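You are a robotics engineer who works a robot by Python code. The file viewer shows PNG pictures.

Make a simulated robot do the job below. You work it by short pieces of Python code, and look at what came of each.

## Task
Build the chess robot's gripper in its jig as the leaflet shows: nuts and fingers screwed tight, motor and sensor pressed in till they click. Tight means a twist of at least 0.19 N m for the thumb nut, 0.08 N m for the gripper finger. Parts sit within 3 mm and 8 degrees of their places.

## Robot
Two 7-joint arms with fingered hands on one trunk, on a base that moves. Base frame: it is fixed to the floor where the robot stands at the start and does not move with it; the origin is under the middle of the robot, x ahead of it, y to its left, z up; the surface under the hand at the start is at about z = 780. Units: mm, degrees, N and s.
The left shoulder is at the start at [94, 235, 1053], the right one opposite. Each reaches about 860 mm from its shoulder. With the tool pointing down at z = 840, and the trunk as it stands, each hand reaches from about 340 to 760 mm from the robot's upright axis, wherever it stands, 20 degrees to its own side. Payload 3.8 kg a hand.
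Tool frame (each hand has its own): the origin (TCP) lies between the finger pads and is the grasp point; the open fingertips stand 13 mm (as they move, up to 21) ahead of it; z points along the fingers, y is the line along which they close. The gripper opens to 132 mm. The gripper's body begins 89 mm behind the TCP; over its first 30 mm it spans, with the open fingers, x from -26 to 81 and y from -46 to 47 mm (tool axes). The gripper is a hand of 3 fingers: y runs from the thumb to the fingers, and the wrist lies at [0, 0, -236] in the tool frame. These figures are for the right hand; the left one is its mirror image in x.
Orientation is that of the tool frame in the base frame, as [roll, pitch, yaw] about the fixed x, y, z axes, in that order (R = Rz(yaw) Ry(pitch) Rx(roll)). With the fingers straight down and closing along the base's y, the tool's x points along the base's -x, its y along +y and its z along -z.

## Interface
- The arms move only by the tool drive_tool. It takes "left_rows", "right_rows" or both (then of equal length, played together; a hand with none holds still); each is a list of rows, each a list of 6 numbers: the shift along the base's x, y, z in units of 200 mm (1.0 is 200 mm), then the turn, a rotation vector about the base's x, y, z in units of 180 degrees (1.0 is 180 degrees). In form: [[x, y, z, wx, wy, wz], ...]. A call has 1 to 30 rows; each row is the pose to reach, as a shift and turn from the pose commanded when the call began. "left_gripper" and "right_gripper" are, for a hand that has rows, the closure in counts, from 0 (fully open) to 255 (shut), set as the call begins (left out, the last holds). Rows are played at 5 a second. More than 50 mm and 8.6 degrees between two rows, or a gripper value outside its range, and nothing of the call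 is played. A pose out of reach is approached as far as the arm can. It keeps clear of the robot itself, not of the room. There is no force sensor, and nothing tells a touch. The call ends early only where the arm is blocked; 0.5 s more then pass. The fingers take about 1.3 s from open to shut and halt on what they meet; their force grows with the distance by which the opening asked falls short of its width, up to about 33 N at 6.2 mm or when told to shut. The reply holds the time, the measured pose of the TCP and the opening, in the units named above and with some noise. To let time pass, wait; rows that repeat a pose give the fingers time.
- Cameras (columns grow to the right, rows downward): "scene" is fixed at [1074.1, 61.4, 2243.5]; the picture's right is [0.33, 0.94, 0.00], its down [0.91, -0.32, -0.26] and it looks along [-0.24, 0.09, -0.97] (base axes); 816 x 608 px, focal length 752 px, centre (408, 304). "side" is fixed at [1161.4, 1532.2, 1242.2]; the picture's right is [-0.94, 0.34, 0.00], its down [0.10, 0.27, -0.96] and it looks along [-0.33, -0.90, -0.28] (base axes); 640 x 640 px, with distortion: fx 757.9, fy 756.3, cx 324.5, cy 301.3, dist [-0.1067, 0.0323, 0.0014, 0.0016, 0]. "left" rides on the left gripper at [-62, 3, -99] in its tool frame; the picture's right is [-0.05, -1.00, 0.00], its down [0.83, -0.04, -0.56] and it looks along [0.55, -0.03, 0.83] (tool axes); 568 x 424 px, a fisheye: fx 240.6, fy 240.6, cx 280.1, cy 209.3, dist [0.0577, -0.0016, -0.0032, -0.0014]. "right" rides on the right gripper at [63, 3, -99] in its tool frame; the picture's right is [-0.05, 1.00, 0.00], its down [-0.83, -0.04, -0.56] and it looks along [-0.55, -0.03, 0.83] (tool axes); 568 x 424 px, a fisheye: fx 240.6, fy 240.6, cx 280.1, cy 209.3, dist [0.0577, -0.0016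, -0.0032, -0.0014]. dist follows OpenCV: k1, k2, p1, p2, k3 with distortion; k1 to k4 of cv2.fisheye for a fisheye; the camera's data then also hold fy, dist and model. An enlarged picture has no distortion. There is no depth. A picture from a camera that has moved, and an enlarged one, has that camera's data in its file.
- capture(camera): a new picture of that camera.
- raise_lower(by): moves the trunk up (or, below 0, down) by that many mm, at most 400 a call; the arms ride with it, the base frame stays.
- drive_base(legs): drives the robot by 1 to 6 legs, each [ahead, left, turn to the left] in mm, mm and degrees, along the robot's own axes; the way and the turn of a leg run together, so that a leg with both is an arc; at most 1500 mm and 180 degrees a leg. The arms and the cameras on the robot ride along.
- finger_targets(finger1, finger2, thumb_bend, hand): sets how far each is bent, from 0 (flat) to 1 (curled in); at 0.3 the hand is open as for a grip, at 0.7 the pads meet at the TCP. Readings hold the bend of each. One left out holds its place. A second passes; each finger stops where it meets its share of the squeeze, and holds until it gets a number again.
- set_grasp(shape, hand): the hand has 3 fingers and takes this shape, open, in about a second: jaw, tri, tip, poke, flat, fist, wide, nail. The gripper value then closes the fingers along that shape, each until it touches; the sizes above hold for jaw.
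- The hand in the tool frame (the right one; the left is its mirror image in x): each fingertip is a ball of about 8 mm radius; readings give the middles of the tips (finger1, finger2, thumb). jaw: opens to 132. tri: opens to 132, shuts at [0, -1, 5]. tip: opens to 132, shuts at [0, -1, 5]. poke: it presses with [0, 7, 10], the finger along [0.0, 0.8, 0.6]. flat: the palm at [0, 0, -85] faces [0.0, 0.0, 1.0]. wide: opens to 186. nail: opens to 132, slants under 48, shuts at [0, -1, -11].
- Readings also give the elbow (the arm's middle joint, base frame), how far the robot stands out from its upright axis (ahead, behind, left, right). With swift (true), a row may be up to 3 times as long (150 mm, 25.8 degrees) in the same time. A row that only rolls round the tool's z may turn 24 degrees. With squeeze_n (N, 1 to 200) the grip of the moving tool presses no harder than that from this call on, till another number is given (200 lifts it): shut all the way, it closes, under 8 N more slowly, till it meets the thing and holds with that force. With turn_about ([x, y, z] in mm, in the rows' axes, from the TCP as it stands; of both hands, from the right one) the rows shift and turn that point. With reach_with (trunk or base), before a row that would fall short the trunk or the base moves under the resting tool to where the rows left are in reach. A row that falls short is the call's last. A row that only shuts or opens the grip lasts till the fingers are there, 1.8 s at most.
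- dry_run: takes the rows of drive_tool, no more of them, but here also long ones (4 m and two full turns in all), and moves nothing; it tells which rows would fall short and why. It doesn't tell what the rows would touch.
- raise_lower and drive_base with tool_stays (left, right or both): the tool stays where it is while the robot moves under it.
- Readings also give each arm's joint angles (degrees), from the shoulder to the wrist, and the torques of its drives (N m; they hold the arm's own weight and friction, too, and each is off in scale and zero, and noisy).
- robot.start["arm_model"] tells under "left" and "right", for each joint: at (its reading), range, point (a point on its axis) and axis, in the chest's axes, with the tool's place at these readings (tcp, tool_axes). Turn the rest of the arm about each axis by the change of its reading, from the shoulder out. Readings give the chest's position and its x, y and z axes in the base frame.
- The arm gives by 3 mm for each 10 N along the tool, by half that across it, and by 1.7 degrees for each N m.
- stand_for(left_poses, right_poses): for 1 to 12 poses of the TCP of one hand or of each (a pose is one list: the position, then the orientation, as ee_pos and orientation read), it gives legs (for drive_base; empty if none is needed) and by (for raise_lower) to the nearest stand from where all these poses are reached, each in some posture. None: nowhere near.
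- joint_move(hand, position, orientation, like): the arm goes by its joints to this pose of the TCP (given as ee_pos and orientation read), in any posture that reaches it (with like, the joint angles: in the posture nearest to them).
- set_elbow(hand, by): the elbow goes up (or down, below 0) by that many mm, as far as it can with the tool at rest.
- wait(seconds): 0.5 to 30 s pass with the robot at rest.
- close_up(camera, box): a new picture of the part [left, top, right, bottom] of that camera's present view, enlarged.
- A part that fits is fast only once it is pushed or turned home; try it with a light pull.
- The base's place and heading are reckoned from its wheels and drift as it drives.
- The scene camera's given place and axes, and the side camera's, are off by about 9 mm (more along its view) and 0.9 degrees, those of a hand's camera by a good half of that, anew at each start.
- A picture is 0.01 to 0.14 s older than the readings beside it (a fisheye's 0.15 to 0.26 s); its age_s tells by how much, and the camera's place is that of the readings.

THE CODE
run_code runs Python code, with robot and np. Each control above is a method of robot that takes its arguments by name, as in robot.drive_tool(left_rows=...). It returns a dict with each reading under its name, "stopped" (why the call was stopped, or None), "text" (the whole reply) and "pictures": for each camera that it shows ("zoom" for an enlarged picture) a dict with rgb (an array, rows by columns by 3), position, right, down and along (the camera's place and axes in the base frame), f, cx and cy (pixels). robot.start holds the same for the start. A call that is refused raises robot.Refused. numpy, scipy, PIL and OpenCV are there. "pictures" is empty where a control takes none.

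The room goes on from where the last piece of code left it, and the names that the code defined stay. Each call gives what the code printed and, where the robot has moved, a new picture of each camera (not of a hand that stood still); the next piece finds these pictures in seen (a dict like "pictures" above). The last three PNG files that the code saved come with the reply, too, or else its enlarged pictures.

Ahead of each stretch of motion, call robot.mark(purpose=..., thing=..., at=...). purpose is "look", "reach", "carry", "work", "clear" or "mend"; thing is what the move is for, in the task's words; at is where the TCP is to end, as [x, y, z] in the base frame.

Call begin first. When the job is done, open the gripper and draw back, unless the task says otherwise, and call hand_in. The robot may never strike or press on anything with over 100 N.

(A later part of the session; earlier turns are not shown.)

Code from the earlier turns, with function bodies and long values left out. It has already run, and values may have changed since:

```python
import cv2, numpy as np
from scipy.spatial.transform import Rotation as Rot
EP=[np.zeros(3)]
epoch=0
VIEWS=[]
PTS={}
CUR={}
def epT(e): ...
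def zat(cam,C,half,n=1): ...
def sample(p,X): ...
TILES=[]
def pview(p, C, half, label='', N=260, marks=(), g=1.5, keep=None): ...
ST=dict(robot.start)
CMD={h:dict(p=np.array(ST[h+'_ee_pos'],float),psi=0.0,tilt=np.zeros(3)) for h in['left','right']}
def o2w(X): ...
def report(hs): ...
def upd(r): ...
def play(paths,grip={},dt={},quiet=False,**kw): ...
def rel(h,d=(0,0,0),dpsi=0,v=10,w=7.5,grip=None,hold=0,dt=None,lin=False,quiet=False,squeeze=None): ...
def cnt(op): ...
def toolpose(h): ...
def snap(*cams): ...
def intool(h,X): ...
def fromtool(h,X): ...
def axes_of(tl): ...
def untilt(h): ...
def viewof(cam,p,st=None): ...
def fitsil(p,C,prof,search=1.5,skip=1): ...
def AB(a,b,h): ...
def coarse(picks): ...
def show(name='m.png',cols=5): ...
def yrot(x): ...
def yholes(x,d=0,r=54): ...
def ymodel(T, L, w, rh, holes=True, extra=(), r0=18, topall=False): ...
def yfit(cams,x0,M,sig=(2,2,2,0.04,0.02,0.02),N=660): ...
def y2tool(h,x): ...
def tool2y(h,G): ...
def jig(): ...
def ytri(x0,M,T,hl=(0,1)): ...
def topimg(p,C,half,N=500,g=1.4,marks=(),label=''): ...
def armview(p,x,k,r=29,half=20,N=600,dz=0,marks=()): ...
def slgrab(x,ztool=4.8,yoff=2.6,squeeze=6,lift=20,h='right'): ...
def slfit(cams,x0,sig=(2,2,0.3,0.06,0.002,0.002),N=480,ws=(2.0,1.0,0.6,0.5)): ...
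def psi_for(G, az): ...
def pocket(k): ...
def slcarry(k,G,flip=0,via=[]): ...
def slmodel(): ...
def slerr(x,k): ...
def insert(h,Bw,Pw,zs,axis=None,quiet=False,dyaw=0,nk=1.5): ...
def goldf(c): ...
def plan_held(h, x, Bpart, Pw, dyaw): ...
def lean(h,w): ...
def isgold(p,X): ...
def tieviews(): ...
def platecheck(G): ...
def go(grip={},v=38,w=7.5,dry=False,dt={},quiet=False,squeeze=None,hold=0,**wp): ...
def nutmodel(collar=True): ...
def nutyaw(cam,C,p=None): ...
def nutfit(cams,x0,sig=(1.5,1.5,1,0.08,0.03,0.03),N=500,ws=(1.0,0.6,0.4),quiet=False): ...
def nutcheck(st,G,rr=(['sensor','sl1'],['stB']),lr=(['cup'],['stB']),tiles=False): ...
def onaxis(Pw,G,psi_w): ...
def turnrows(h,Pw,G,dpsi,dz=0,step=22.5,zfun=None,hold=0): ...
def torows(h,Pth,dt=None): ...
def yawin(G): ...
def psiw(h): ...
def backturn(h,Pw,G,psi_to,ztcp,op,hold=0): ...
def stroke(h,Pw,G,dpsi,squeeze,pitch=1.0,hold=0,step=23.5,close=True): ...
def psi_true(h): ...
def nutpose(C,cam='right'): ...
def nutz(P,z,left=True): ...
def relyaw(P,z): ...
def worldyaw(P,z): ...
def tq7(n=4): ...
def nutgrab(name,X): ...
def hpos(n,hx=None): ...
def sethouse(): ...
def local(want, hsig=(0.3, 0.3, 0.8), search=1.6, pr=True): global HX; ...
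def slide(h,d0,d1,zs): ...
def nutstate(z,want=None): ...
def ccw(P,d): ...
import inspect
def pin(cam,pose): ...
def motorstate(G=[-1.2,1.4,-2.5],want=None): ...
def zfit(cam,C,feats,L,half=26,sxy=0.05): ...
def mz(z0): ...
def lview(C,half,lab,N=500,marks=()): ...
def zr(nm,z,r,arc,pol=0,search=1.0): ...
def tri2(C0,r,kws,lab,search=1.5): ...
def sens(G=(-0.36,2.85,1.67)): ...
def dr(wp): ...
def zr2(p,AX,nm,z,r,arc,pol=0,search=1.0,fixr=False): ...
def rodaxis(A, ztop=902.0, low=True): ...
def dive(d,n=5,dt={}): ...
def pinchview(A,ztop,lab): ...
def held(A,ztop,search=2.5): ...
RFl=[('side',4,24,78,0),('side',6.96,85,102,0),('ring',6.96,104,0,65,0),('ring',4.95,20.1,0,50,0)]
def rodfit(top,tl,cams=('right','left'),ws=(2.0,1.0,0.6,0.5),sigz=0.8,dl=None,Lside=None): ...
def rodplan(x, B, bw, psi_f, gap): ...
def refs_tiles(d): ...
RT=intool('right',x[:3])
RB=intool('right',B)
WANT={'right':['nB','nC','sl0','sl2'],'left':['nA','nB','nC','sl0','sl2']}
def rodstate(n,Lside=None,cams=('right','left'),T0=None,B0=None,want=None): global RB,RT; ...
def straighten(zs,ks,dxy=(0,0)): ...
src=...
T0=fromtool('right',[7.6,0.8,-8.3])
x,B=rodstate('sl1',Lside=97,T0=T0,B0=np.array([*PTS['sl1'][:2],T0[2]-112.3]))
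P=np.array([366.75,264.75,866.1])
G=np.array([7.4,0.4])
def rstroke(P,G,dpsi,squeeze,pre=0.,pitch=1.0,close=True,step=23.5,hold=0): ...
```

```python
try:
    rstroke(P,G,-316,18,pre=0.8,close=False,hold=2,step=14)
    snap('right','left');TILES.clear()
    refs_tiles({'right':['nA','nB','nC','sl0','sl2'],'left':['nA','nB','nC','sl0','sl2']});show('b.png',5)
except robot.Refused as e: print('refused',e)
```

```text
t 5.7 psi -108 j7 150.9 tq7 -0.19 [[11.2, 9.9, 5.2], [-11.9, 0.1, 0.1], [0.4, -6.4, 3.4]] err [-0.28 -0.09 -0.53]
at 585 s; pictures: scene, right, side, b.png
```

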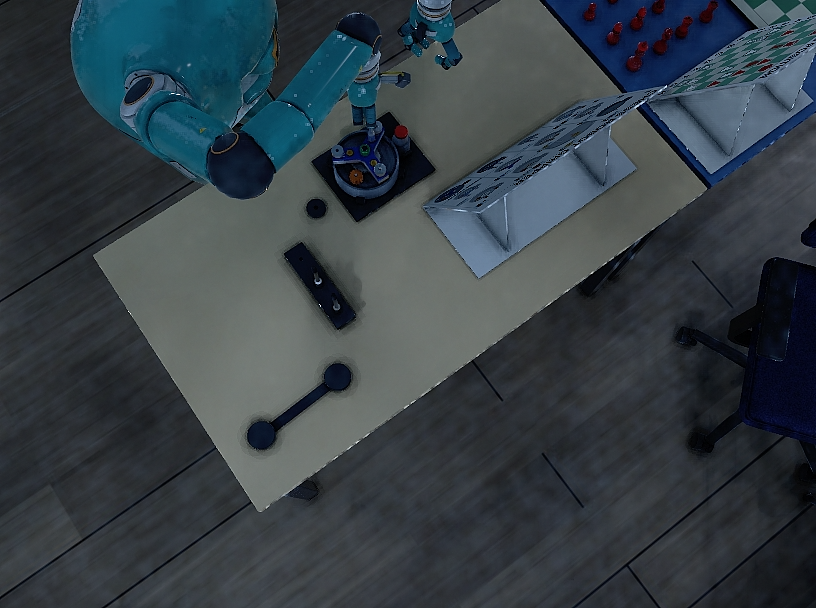

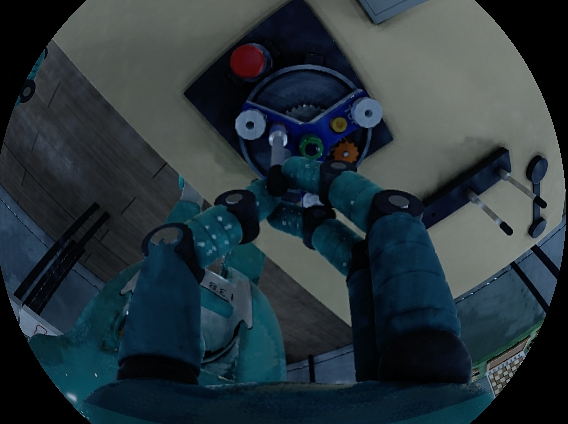

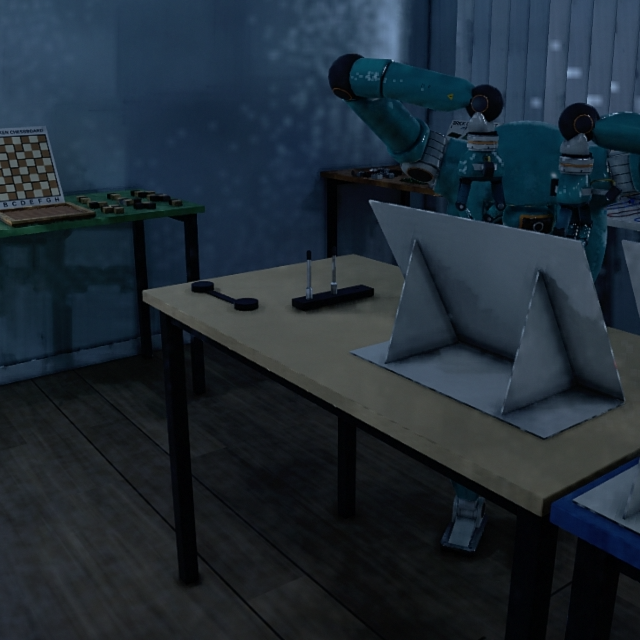

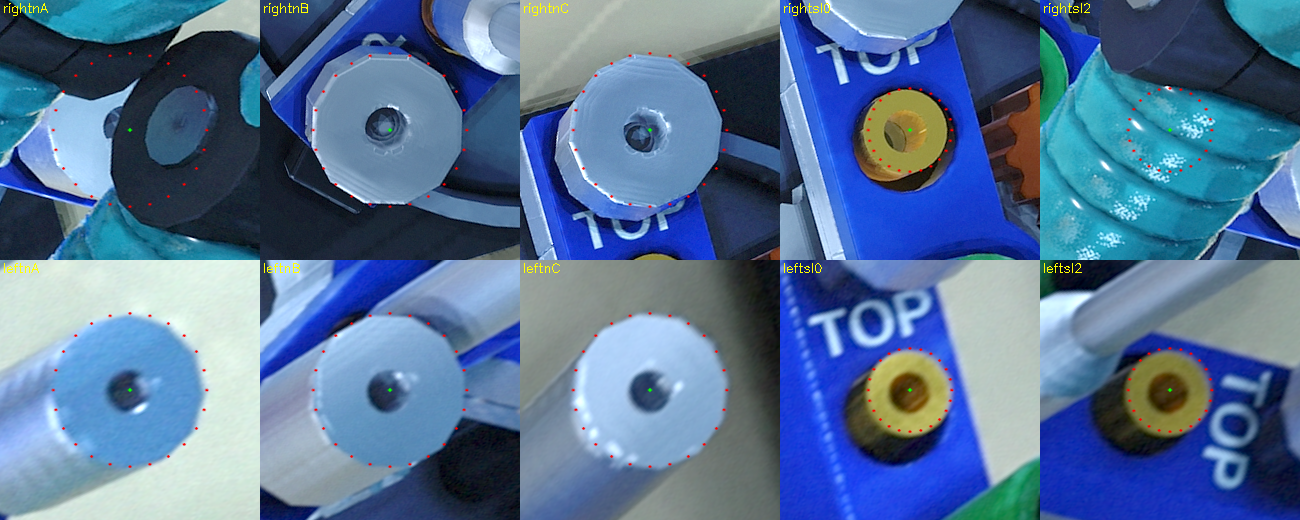

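```python
TILES.clear()
W2={'right':['nB','nC','sl0'],'left':['nA','nB','nC','sl0','sl2']}
x,B=rodstate('sl1',Lside=97,want=W2);show('a.png',5)
```

```text
housing [-0.13 -0.24 -0.86] off: [] median 0.10
top [366.47 265.6  972.86] tip [366.6  264.84 860.57] lean deg [-0.07  0.39] | in tool top [ 8.75 -0.13 -9.52] tip [  7.45  -0.05 102.77]
tip-boss [ 0.05 -0.09 -5.53] top-boss [ -0.08   0.67 106.77] gap 2.77 arm err [-0.18 -0.55  0.37]
at 585 s; pictures: a.png
```

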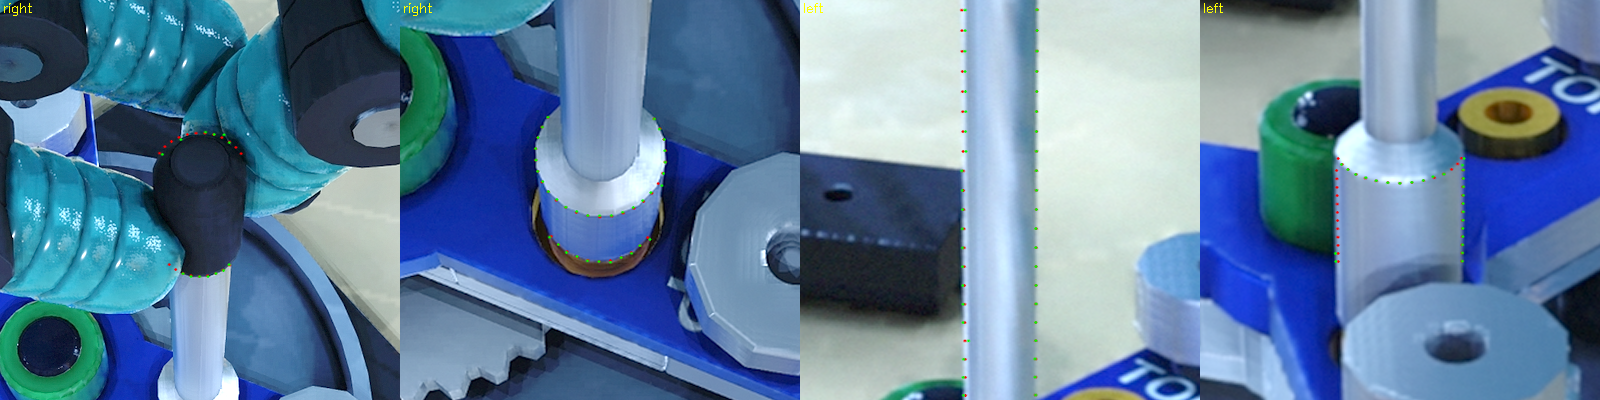

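```python
Tw=x[:3].copy();Bw=B.copy()
rel('right',[0,0,0.8],grip=cnt(16),hold=2)
TILES.clear();x,B=rodstate('sl1',Lside=97,want=W2,T0=np.array([*P[:2],Tw[2]]),B0=Bw);show('a.png',5)
```

```text
right tcp [364.21 258.14 962.8 ] psi -106.00 err [ 0.12  0.31 -0.93] tilt [0.18 0.26] open 16.8
   q [153.2, 58.3, -97.6, 116.6, 122.1, -77.4, 150.7] tq [12.56, 2.33, 4.82, -2.44, 0.01, 0.01, -0.17] tips [[12.2, 16.4, 4.9], [-12.4, 15.2, 5.0], [0.3, -16.9, 3.4]] elbow [533.5, 22.4, 1248.4]
housing [-0.17 -0.23 -0.92] off: [] median 0.13
top [366.54 265.   972.68] tip [366.51 264.7  860.38] lean deg [0.01 0.15] | in tool top [ 7.7  -0.16 -9.12] tip [  6.83  -0.26 103.18]
tip-boss [-0.02 -0.27 -5.71] top-boss [  0.01   0.03 106.59] gap 2.59 arm err [ 0.25 -0.17 -0.21]
at 587 s; pictures: scene, right, side, a.png
```

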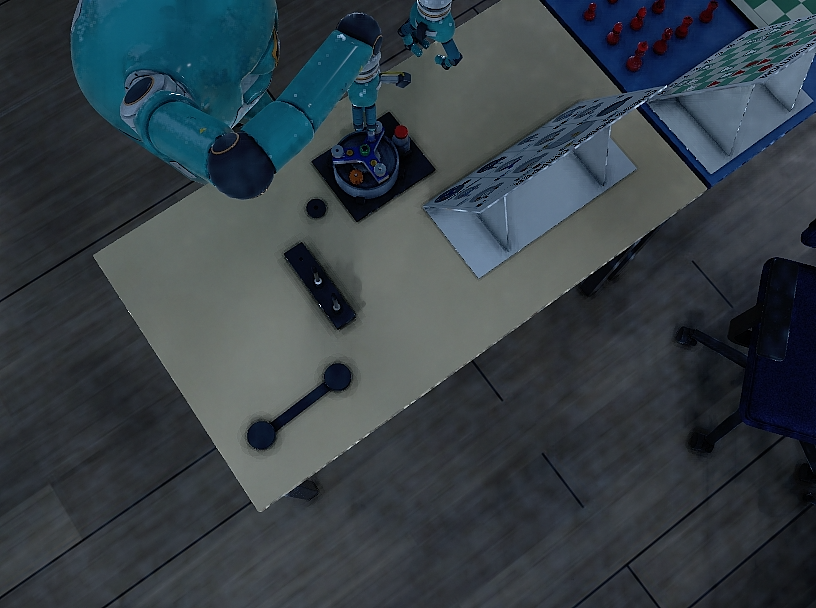

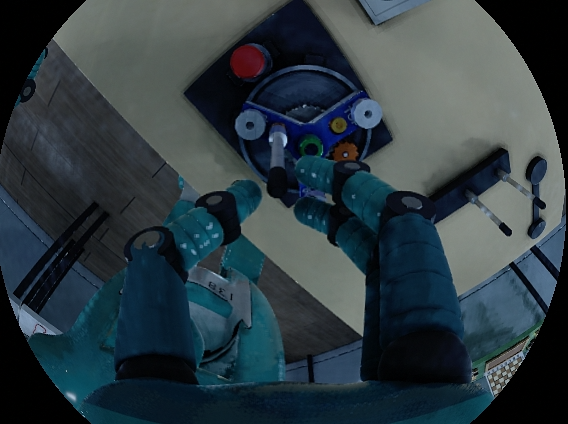

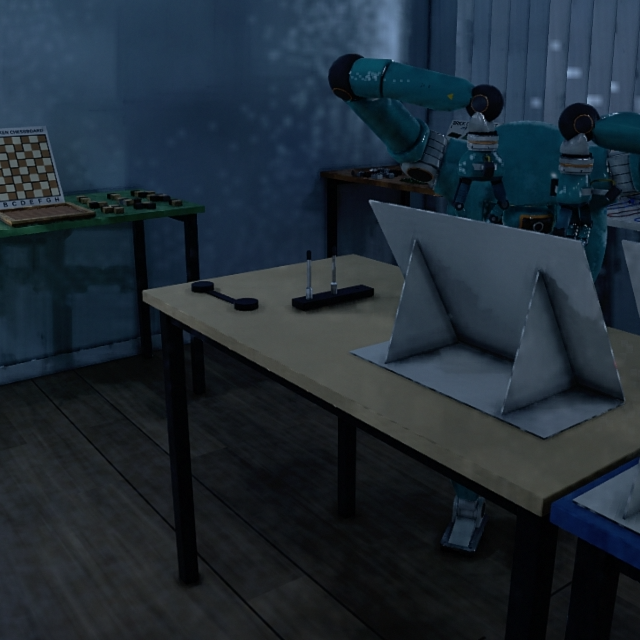

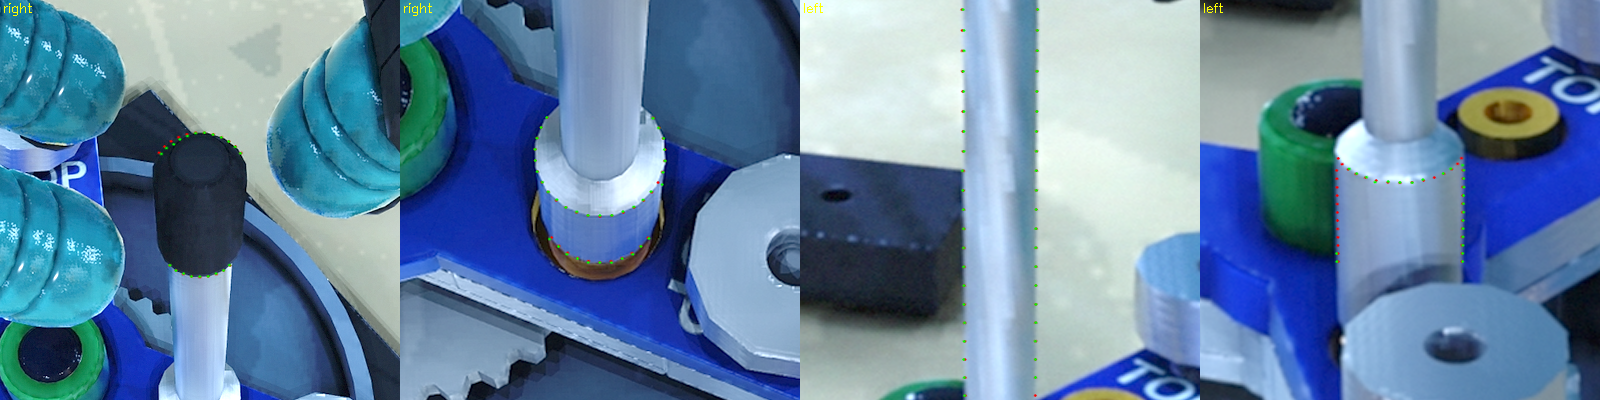

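```python
P=np.array([366.55,264.95,866.1]);G=np.array([5.3,1.3])
def rback(P,G,psi_to,ztcp,op=16,hold=0,step=19,opened=True):
    rows=turnrows('right',P,G,psi_to-psiw('right'),0,step=step,hold=hold);z0=CMD['right']['p'][2];rows[:,2]=z0+(ztcp-z0)*np.minimum(1,(np.arange(len(rows))+1)/6)
    if not opened: rows=np.vstack([[[*CMD['right']['p'],CMD['right']['psi']]],rows])
    t=robot.dry_run(right_rows=torows('right',rows))['text']
    if 'every row' not in t: print(t[:400]);raise RuntimeError('dry')
    play({'right':rows},{} if opened else {'right':cnt(op)},quiet=True)
rback(P,G,216,965.2,hold=2,step=17)
TILES.clear();x,B=rodstate('sl1',Lside=97,T0=np.array([*P[:2],972.7]),B0=np.array([*P[:2],860.4]));show('a.png',5);print(ST['right_joint angles'])
```

```text
housing [-0.11 -0.28 -0.88] off: [] median 0.11
top [366.56 264.74 972.55] tip [366.46 264.69 860.25] lean deg [0.05 0.03] | in tool top [ 5.31  1.83 -8.04] tip [  5.22   2.04 104.26]
tip-boss [-0.11 -0.21 -5.84] top-boss [ -0.01  -0.15 106.46] gap 2.46 arm err [-0.32  0.22 -0.68]
[123.5, 52.0, -60.0, 115.0, 108.6, -102.2, -161.9]
at 591 s; pictures: scene, right, side, a.png
```

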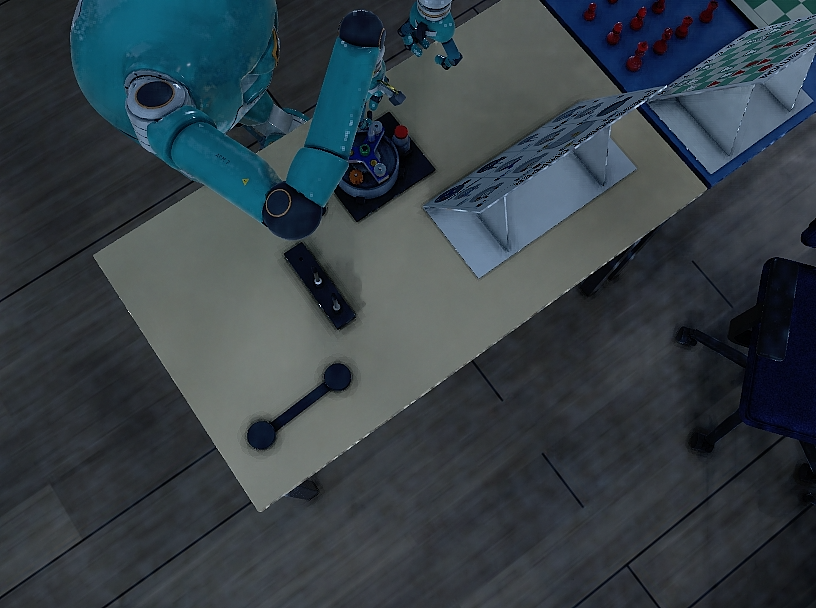

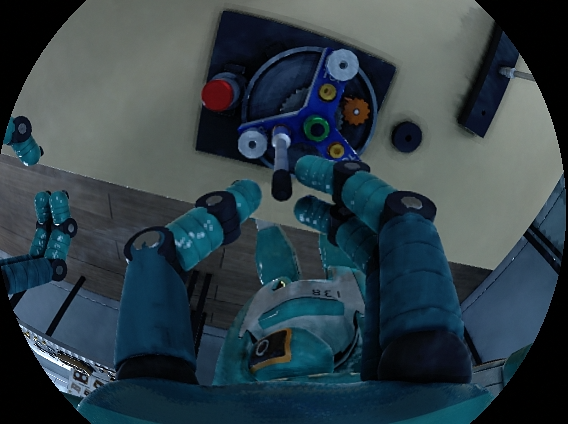

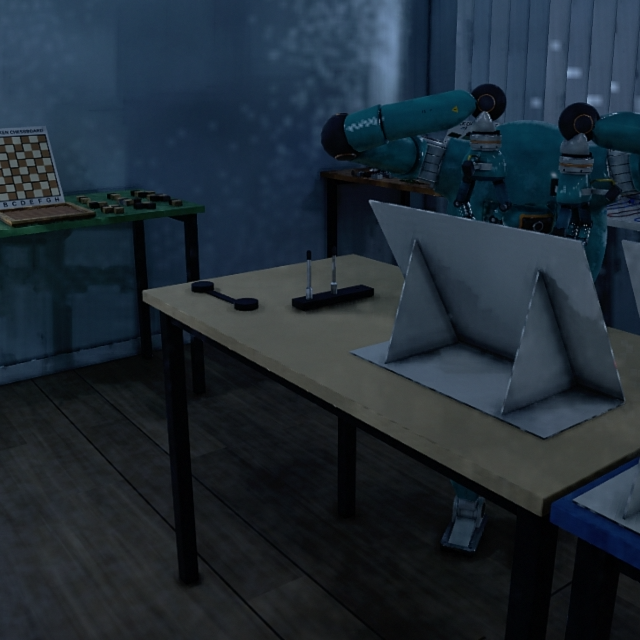

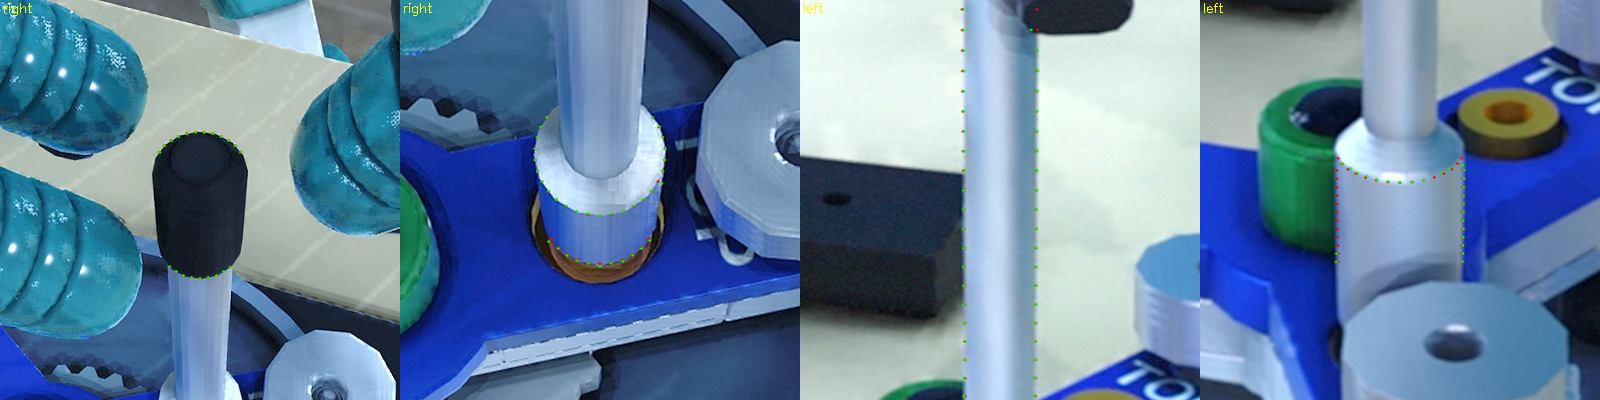

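```python
rstroke(P,G,-330,20,step=19,hold=1)
TILES.clear();x,B=rodstate('sl1',Lside=97,want=W2,T0=np.array([*P[:2],971.8]),B0=np.array([*P[:2],859.5]));show('a.png',5)
```

```text
t 5.9 psi -114 j7 155.3 tq7 -0.17 [[12.5, 9.6, 4.8], [-11.6, -1.7, 1.0], [0.2, -7.4, 3.2]] err [-0.11 -0.36  0.12]
housing [-0.14 -0.33 -0.86] off: [] median 0.10
top [367.38 264.42 972.23] tip [366.47 264.83 859.94] lean deg [ 0.46 -0.21] | in tool top [ 4.79  2.03 -7.98] tip [  4.62   0.83 104.31]
tip-boss [-0.06 -0.01 -6.16] top-boss [  0.85  -0.42 106.14] gap 2.14 arm err [ 0.39  0.24 -0.05]
at 597 s; pictures: scene, right, side, a.png
```

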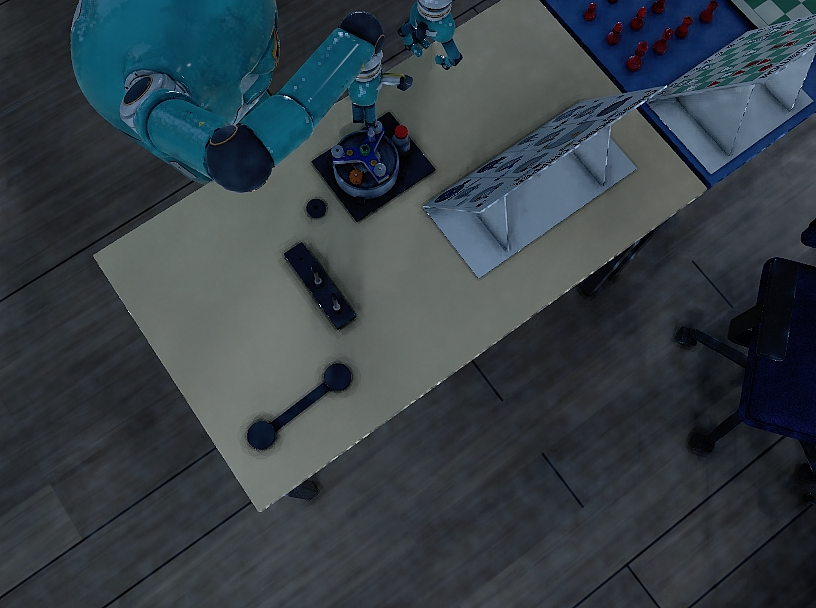

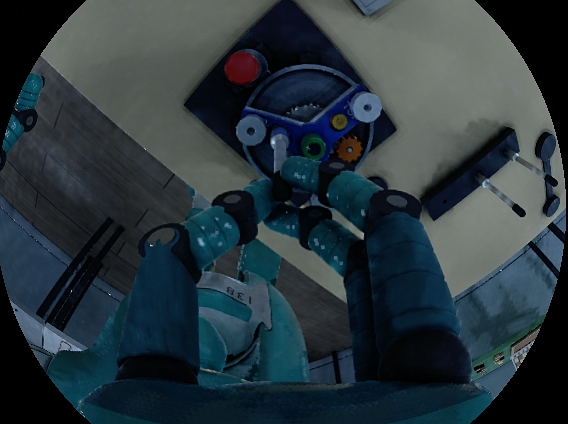

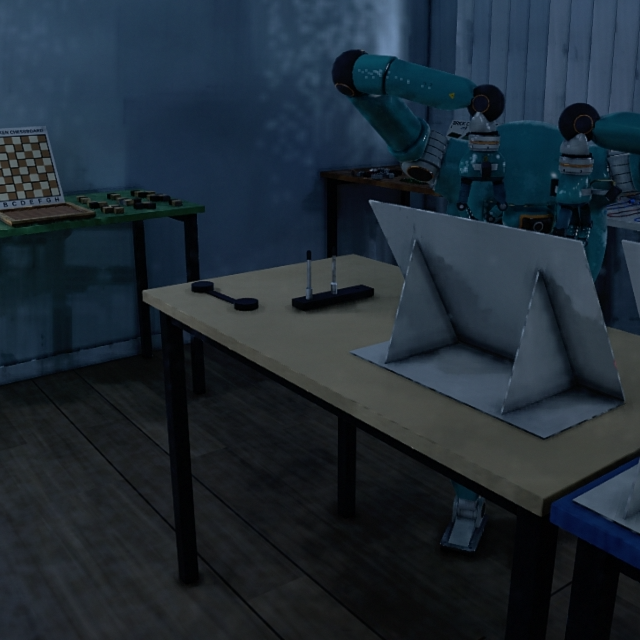

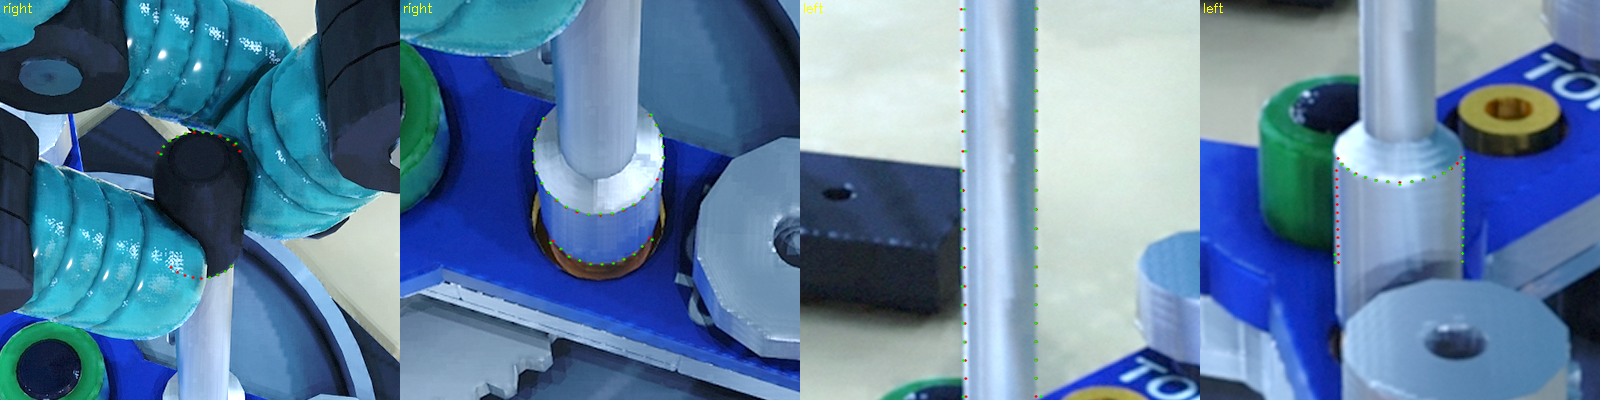

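```python
rback(P,G,216,964.6,hold=2,step=19,opened=False)
TILES.clear();x,B=rodstate('sl1',Lside=97,T0=np.array([*P[:2],971.9]),B0=np.array([*P[:2],859.6]));
p=zat('right',[*P[:2],885],14,n=4);pview(p,[*P[:2],880],12,'collar',N=400,g=1.2)
show('a.png',5);print(ST['right_joint angles'])
```

```text
housing [-0.12 -0.29 -0.88] off: [] median 0.12
top [366.6  264.92 971.74] tip [366.47 264.85 859.44] lean deg [0.07 0.04] | in tool top [ 6.17  1.06 -6.72] tip [  5.92   1.44 105.57]
tip-boss [-0.09 -0.04 -6.65] top-boss [  0.04   0.04 105.65] gap 1.65 arm err [-0.53 -0.69  0.41]
[120.5, 50.8, -56.9, 115.3, 107.0, -104.4, -160.8]
at 603 s; pictures: scene, right, side, a.png
```

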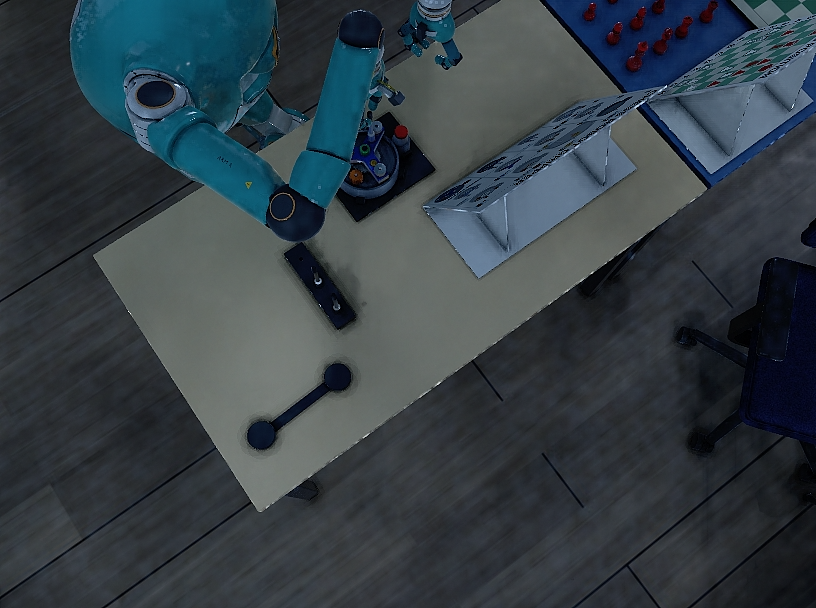

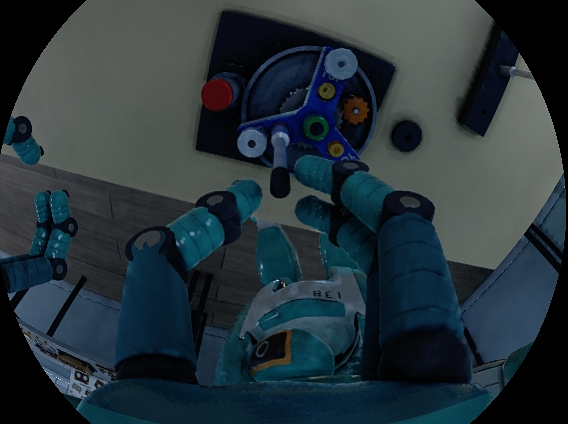

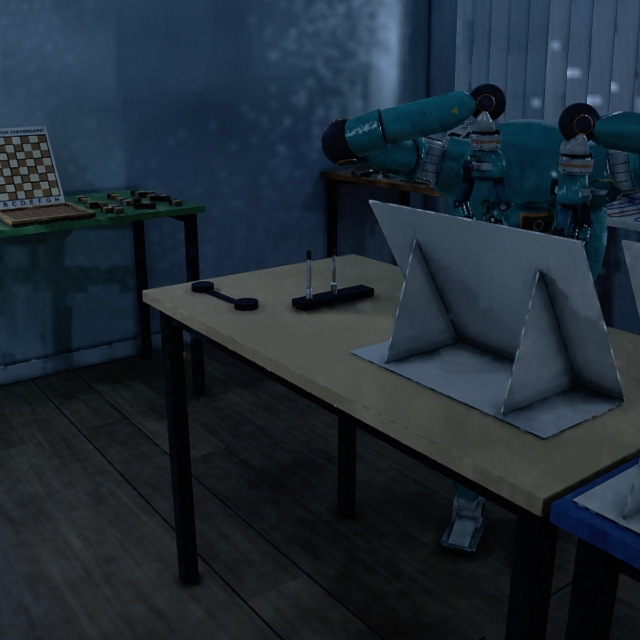

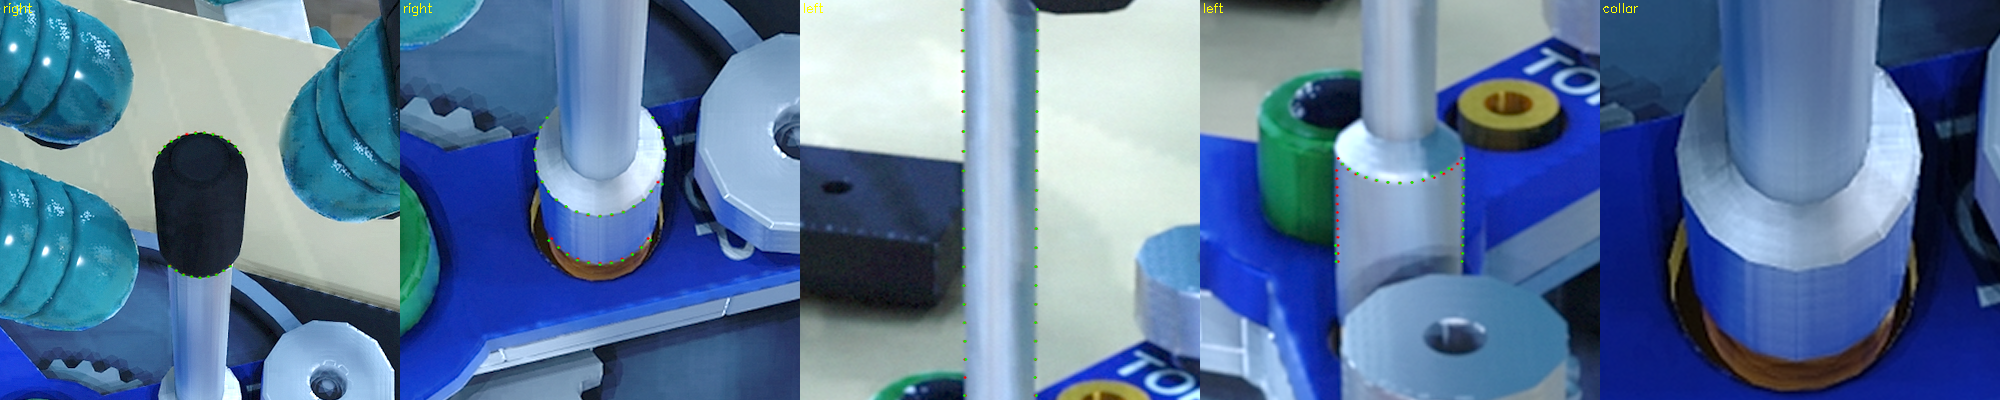

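```python
rstroke(P,G,-332,20,step=19)
rback(P,G,216,963.6,hold=2,step=19,opened=False)
TILES.clear();x,B=rodstate('sl1',Lside=97,T0=np.array([*P[:2],970.9]),B0=np.array([*P[:2],858.6]));
p=zat('right',[*P[:2],885],14,n=4);pview(p,[*P[:2],880],12,'collar',N=400,g=1.2)
show('a.png',5);print(ST['right_joint angles'],ST['right_joint torques'])
```

```text
t 4.9 psi -116 j7 157.9 tq7 -0.10 [[11.8, 9.6, 6.2], [-12.2, -0.9, 2.4], [-0.1, -7.6, 3.2]] err [-0.16 -0.68 -0.78]
housing [-0.15 -0.29 -0.82] off: [] median 0.11
top [366.41 264.77 970.96] tip [366.43 264.77 858.66] lean deg [-0.01 -0.  ] | in tool top [ 5.39  0.78 -7.34] tip [  5.51   0.7  104.96]
tip-boss [-0.08 -0.1  -7.43] top-boss [ -0.1   -0.1  104.87] gap 0.87 arm err [ 0.08 -0.65  0.03]
[120.6, 50.8, -57.0, 115.2, 107.2, -104.6, -160.9] [14.09, 4.17, 5.48, -0.96, 0.08, -0.02, -0.1]
at 613 s; pictures: scene, side, a.png
```

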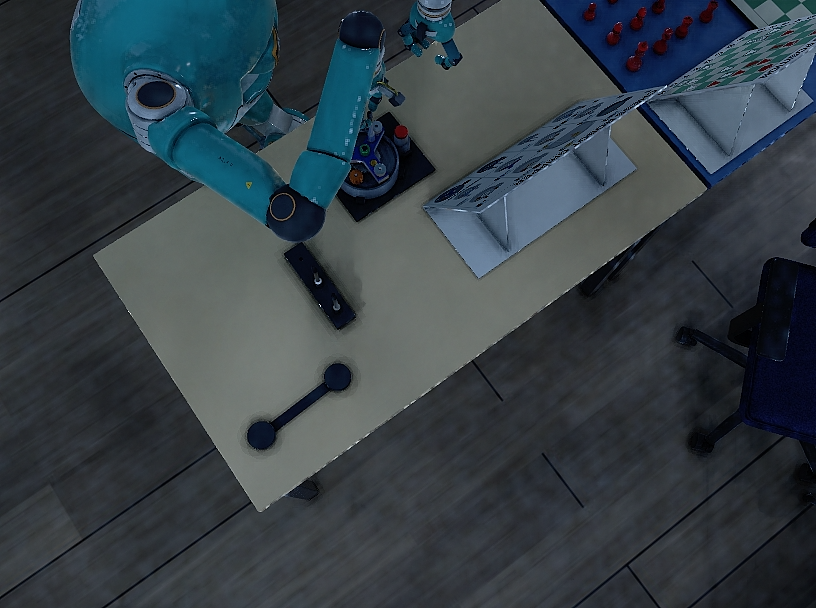

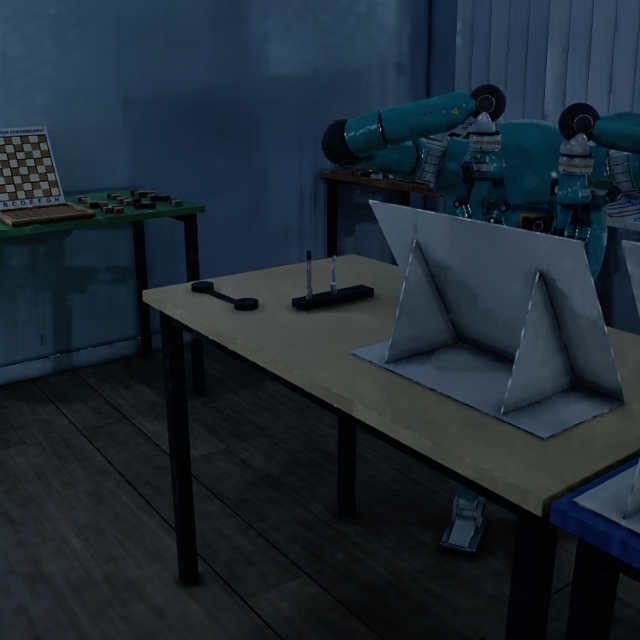

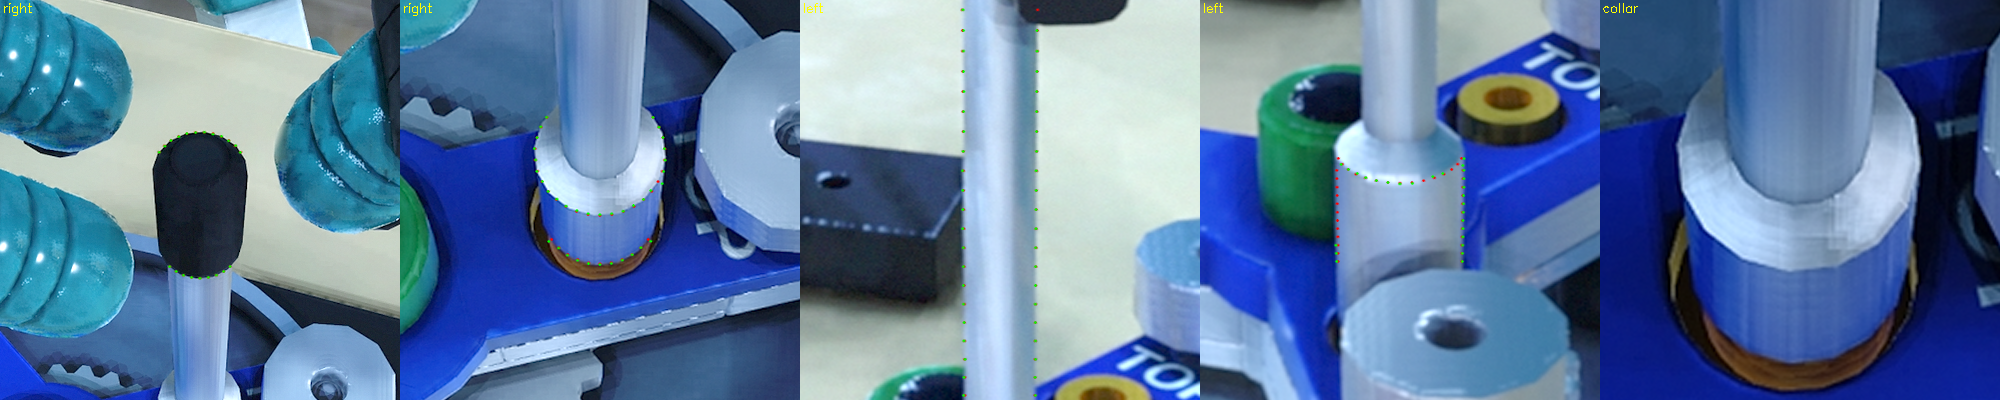

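```python
def polyphase(p,C,r,arcs,Ns=(16,),w=0.55):
    C=np.array(C,float);a0=np.arctan2(*(p['position']-C)[1::-1]);th=a0+np.radians(np.concatenate([np.arange(a-h,a+h,1.0) for a,h in arcs]));U=np.stack([np.cos(th),np.sin(th),0*th],1)
    px=np.linalg.norm(C-p['position'])/p['f'];h=0.9*px;t=np.linspace(-w,w,41);X=C+(r+t)[None,:,None]*U[:,None]
    e=np.linalg.norm(sample(p,X-h*U[:,None])-sample(p,X+h*U[:,None]),axis=-1);k=e.argmax(1);pk=e.max(1)
    wt=np.clip(e-0.6*pk[:,None],0,None)*(abs(t[None]-t[k][:,None])<2*h);tt=(wt*t).sum(1)/np.maximum(wt.sum(1),1e-9);ok=(k>0)&(k<40)&(pk>0.4*np.median(pk))
    out=[]
    for N in Ns:
        A=np.stack([np.cos(N*th),np.sin(N*th),np.ones_like(th),np.cos(th),np.sin(th)],1);W=ok*1.
        for it in range(4):
            s=np.linalg.lstsq(A*W[:,None],tt*W,rcond=None)[0];res=tt-A@s;W=ok/np.sqrt(1+(res/0.04)**2)
        out.append((N,round(float(np.hypot(s[0],s[1])),3),round(float(np.degrees(np.arctan2(s[1],s[0]))/N%(360/N)),1),round(float(np.median(abs(res[ok]))),3)))
    return out
def rodyaw(x,Ns=(16,),pr=True):
    a=axes_of(x[3:])[2];Cc=x[:3]-82.5*a;Cr=x[:3]-4.1*a;Cl=x[:3]-20.1*a;p=zat('right',Cc,12,n=4);q=zat('right',x[:3]-10*a,14,n=4)
    o=[polyphase(p,Cc,6.96,[(0,120)],Ns),polyphase(q,Cr,4.95,[(180,70)],Ns),polyphase(q,Cl,4.95,[(0,50)],Ns)]
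    if pr: print('yaw collar',o[0],'rim',o[1],'low',o[2])
    return o
o=rodyaw(x,(12,14,16,18,20,24))
```

```text
yaw collar [(12, 0.008, 29.8, 0.039), (14, 0.033, 11.7, 0.033), (16, 0.054, 5.0, 0.013), (18, 0.028, 19.8, 0.034), (20, 0.007, 6.3, 0.039), (24, 0.01, 7.8, 0.041)] rim [(12, 0.009, 11.8, 0.021), (14, 0.014, 1.0, 0.016), (16, 0.035, 5.0, 0.006), (18, 0.006, 8.5, 0.019), (20, 0.01, 1.5, 0.02), (24, 0.004, 7.6, 0.02)] low [(12, 0.006, 11.3, 0.024), (14, 0.016, 1.4, 0.02), (16, 0.038, 5.5, 0.01), (18, 0.034, 9.2, 0.013), (20, 0.006, 12.4, 0.024), (24, 0.007, 7.8, 0.023)]
at 613 s; pictures: 3008_zoom.png, 3009_zoom.png, 3010_zoom.png
```

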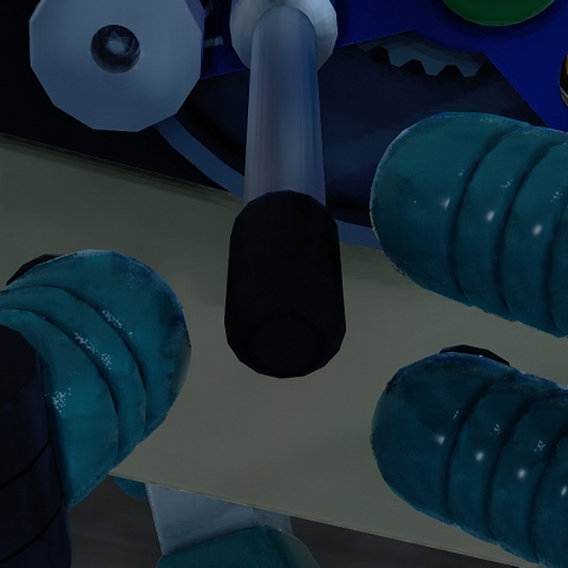

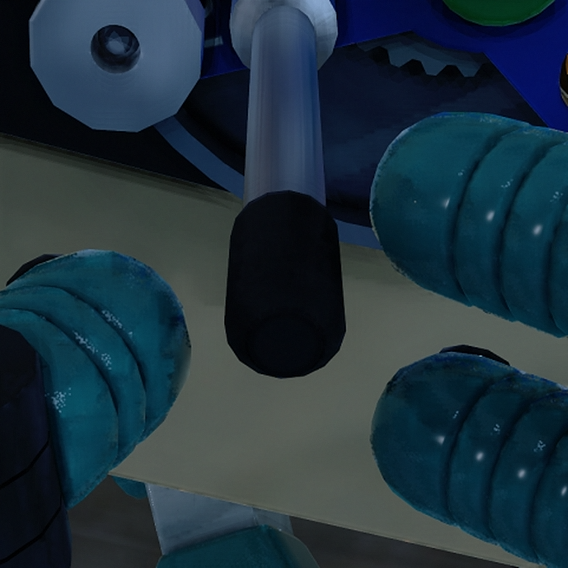

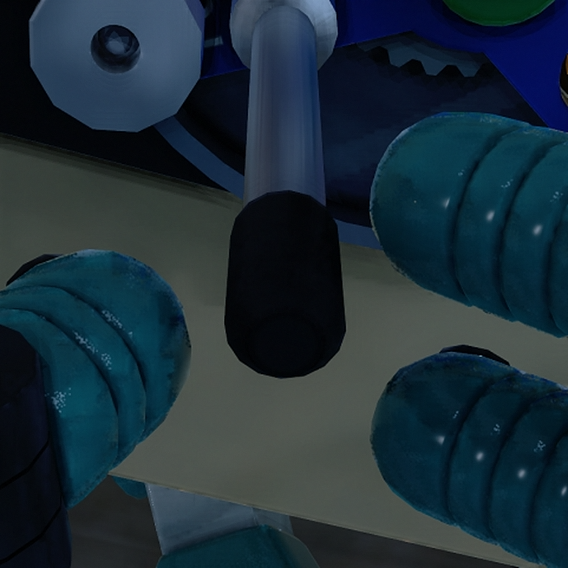

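```python
def rcheck(n,want=None,nt=2,z=None):
    global x,B
    m=tq7(nt);TILES.clear();z=z or x[2]
    x,B=rodstate(n,Lside=97,want=want,T0=np.array([*P[:2],z]),B0=np.array([*P[:2],z-112.3]));o=rodyaw(x);print('hand psi %.1f'%psi_true('right'),'rod-hand %.1f'%((o[0][0][2]-psi_true('right'))%22.5),ST['right_fingertips']);return o[0][0][2]
print('rod-hand before %.1f'%((5.0-psi_true('right'))%22.5))
rstroke(P,G,-270,30,step=19,pitch=0.9)
snap('right','left');TILES.clear();refs_tiles({'right':['nA','nB','nC','sl0','sl2']});show('b.png',5)
y=rcheck('sl1',{'right':['nB','nC'],'left':WANT['left']},z=970.3);show('a.png',5)
```

```text
rod-hand before 14.2
t 4.3 psi -54 j7 98.5 tq7 -0.08 [[11.2, -5.8, -0.9], [-12.5, -0.1, 0.3], [0.7, -3.1, 2.4]] err [-3.54 -0.51  0.97]
tq7 [-0.08, -0.12] mean -0.100
housing [-0.02 -0.24 -1.1 ] off: [] median 0.10
top [366.7  259.2  969.85] tip [368.81 268.25 857.93] lean deg [-1.08 -4.64] | in tool top [-0.47  0.36 -5.92] tip [  5.79   7.98 105.95]
tip-boss [ 2.07  3.24 -8.16] top-boss [ -0.04  -5.82 103.75] gap -0.25 arm err [-2.5  -0.56  1.  ]
yaw collar [(16, 0.047, 9.8, 0.028)] rim [(16, 0.051, 7.6, 0.212)] low [(16, 0.298, 1.6, 0.129)]
hand psi -54.1 rod-hand 18.9 [[11.2, -5.8, -0.9], [-12.5, -0.1, 0.3], [0.7, -3.1, 2.4]]
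at 618 s; pictures: scene, right, side, b.png, a.png
```

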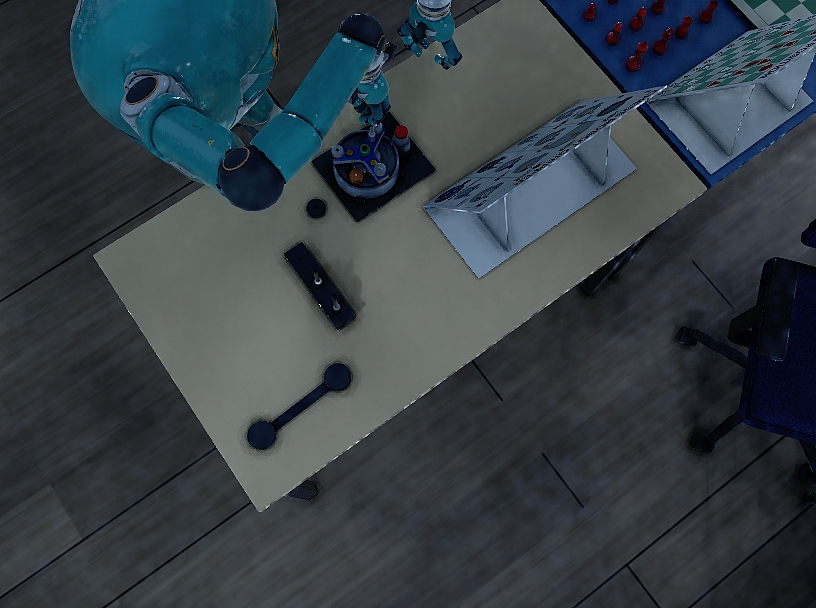

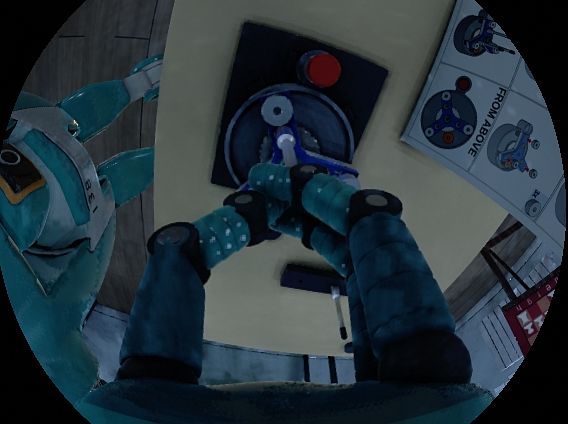

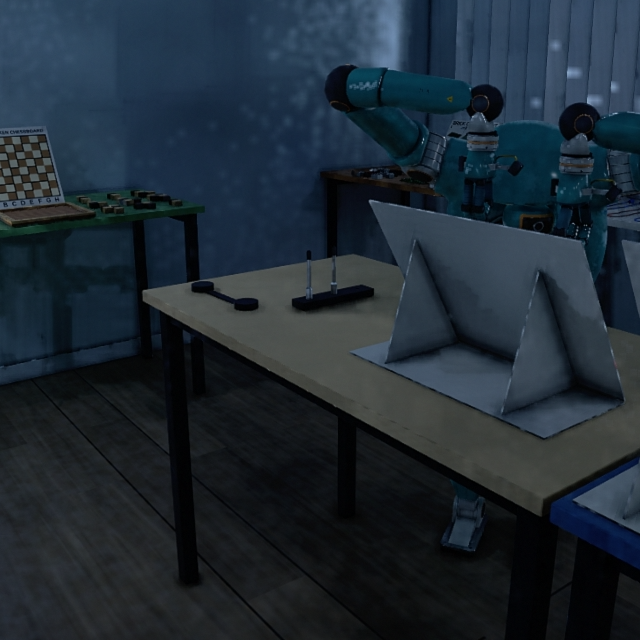

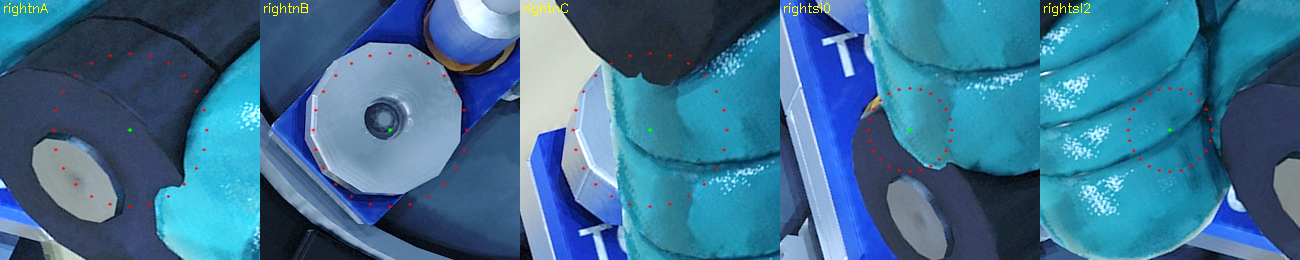

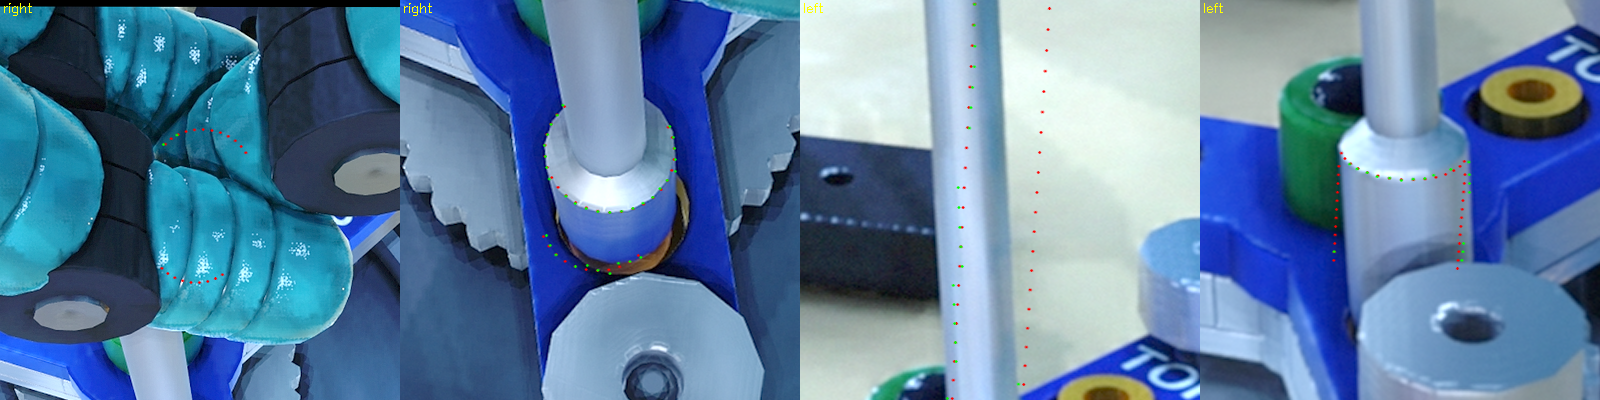

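```python
HX=np.array([-0.13,-0.29,-0.86]);sethouse();TILES.clear()
VIEWS[viewof('right',CUR['right'])]['dv']=np.zeros(6)
snap('side','scene')
p=zat('left',[*P[:2],915],66,n=3);pview(p,[*P[:2],915],66,'left',N=660,g=1.5,marks=[np.array([[*P[:2],z] for z in range(866,972,5)])])
p=zat('side',[*P[:2],975],45,n=4);pview(p,[*P[:2],975],45,'side',N=660,g=1.8,marks=[np.array([[*P[:2],z] for z in range(866,972,5)])])
p=zat('right',[*P[:2],962],34,n=3);pview(p,[*P[:2],962],32,'right',N=660,g=2,marks=[np.array([[*P[:2],z] for z in range(866,972,5)])])
show('a.png',3);print(ST['right_joint torques'])
```

```text
[11.85, 5.25, 3.75, -3.4, -1.5, -0.86, -0.12]
at 618 s; pictures: a.png
```

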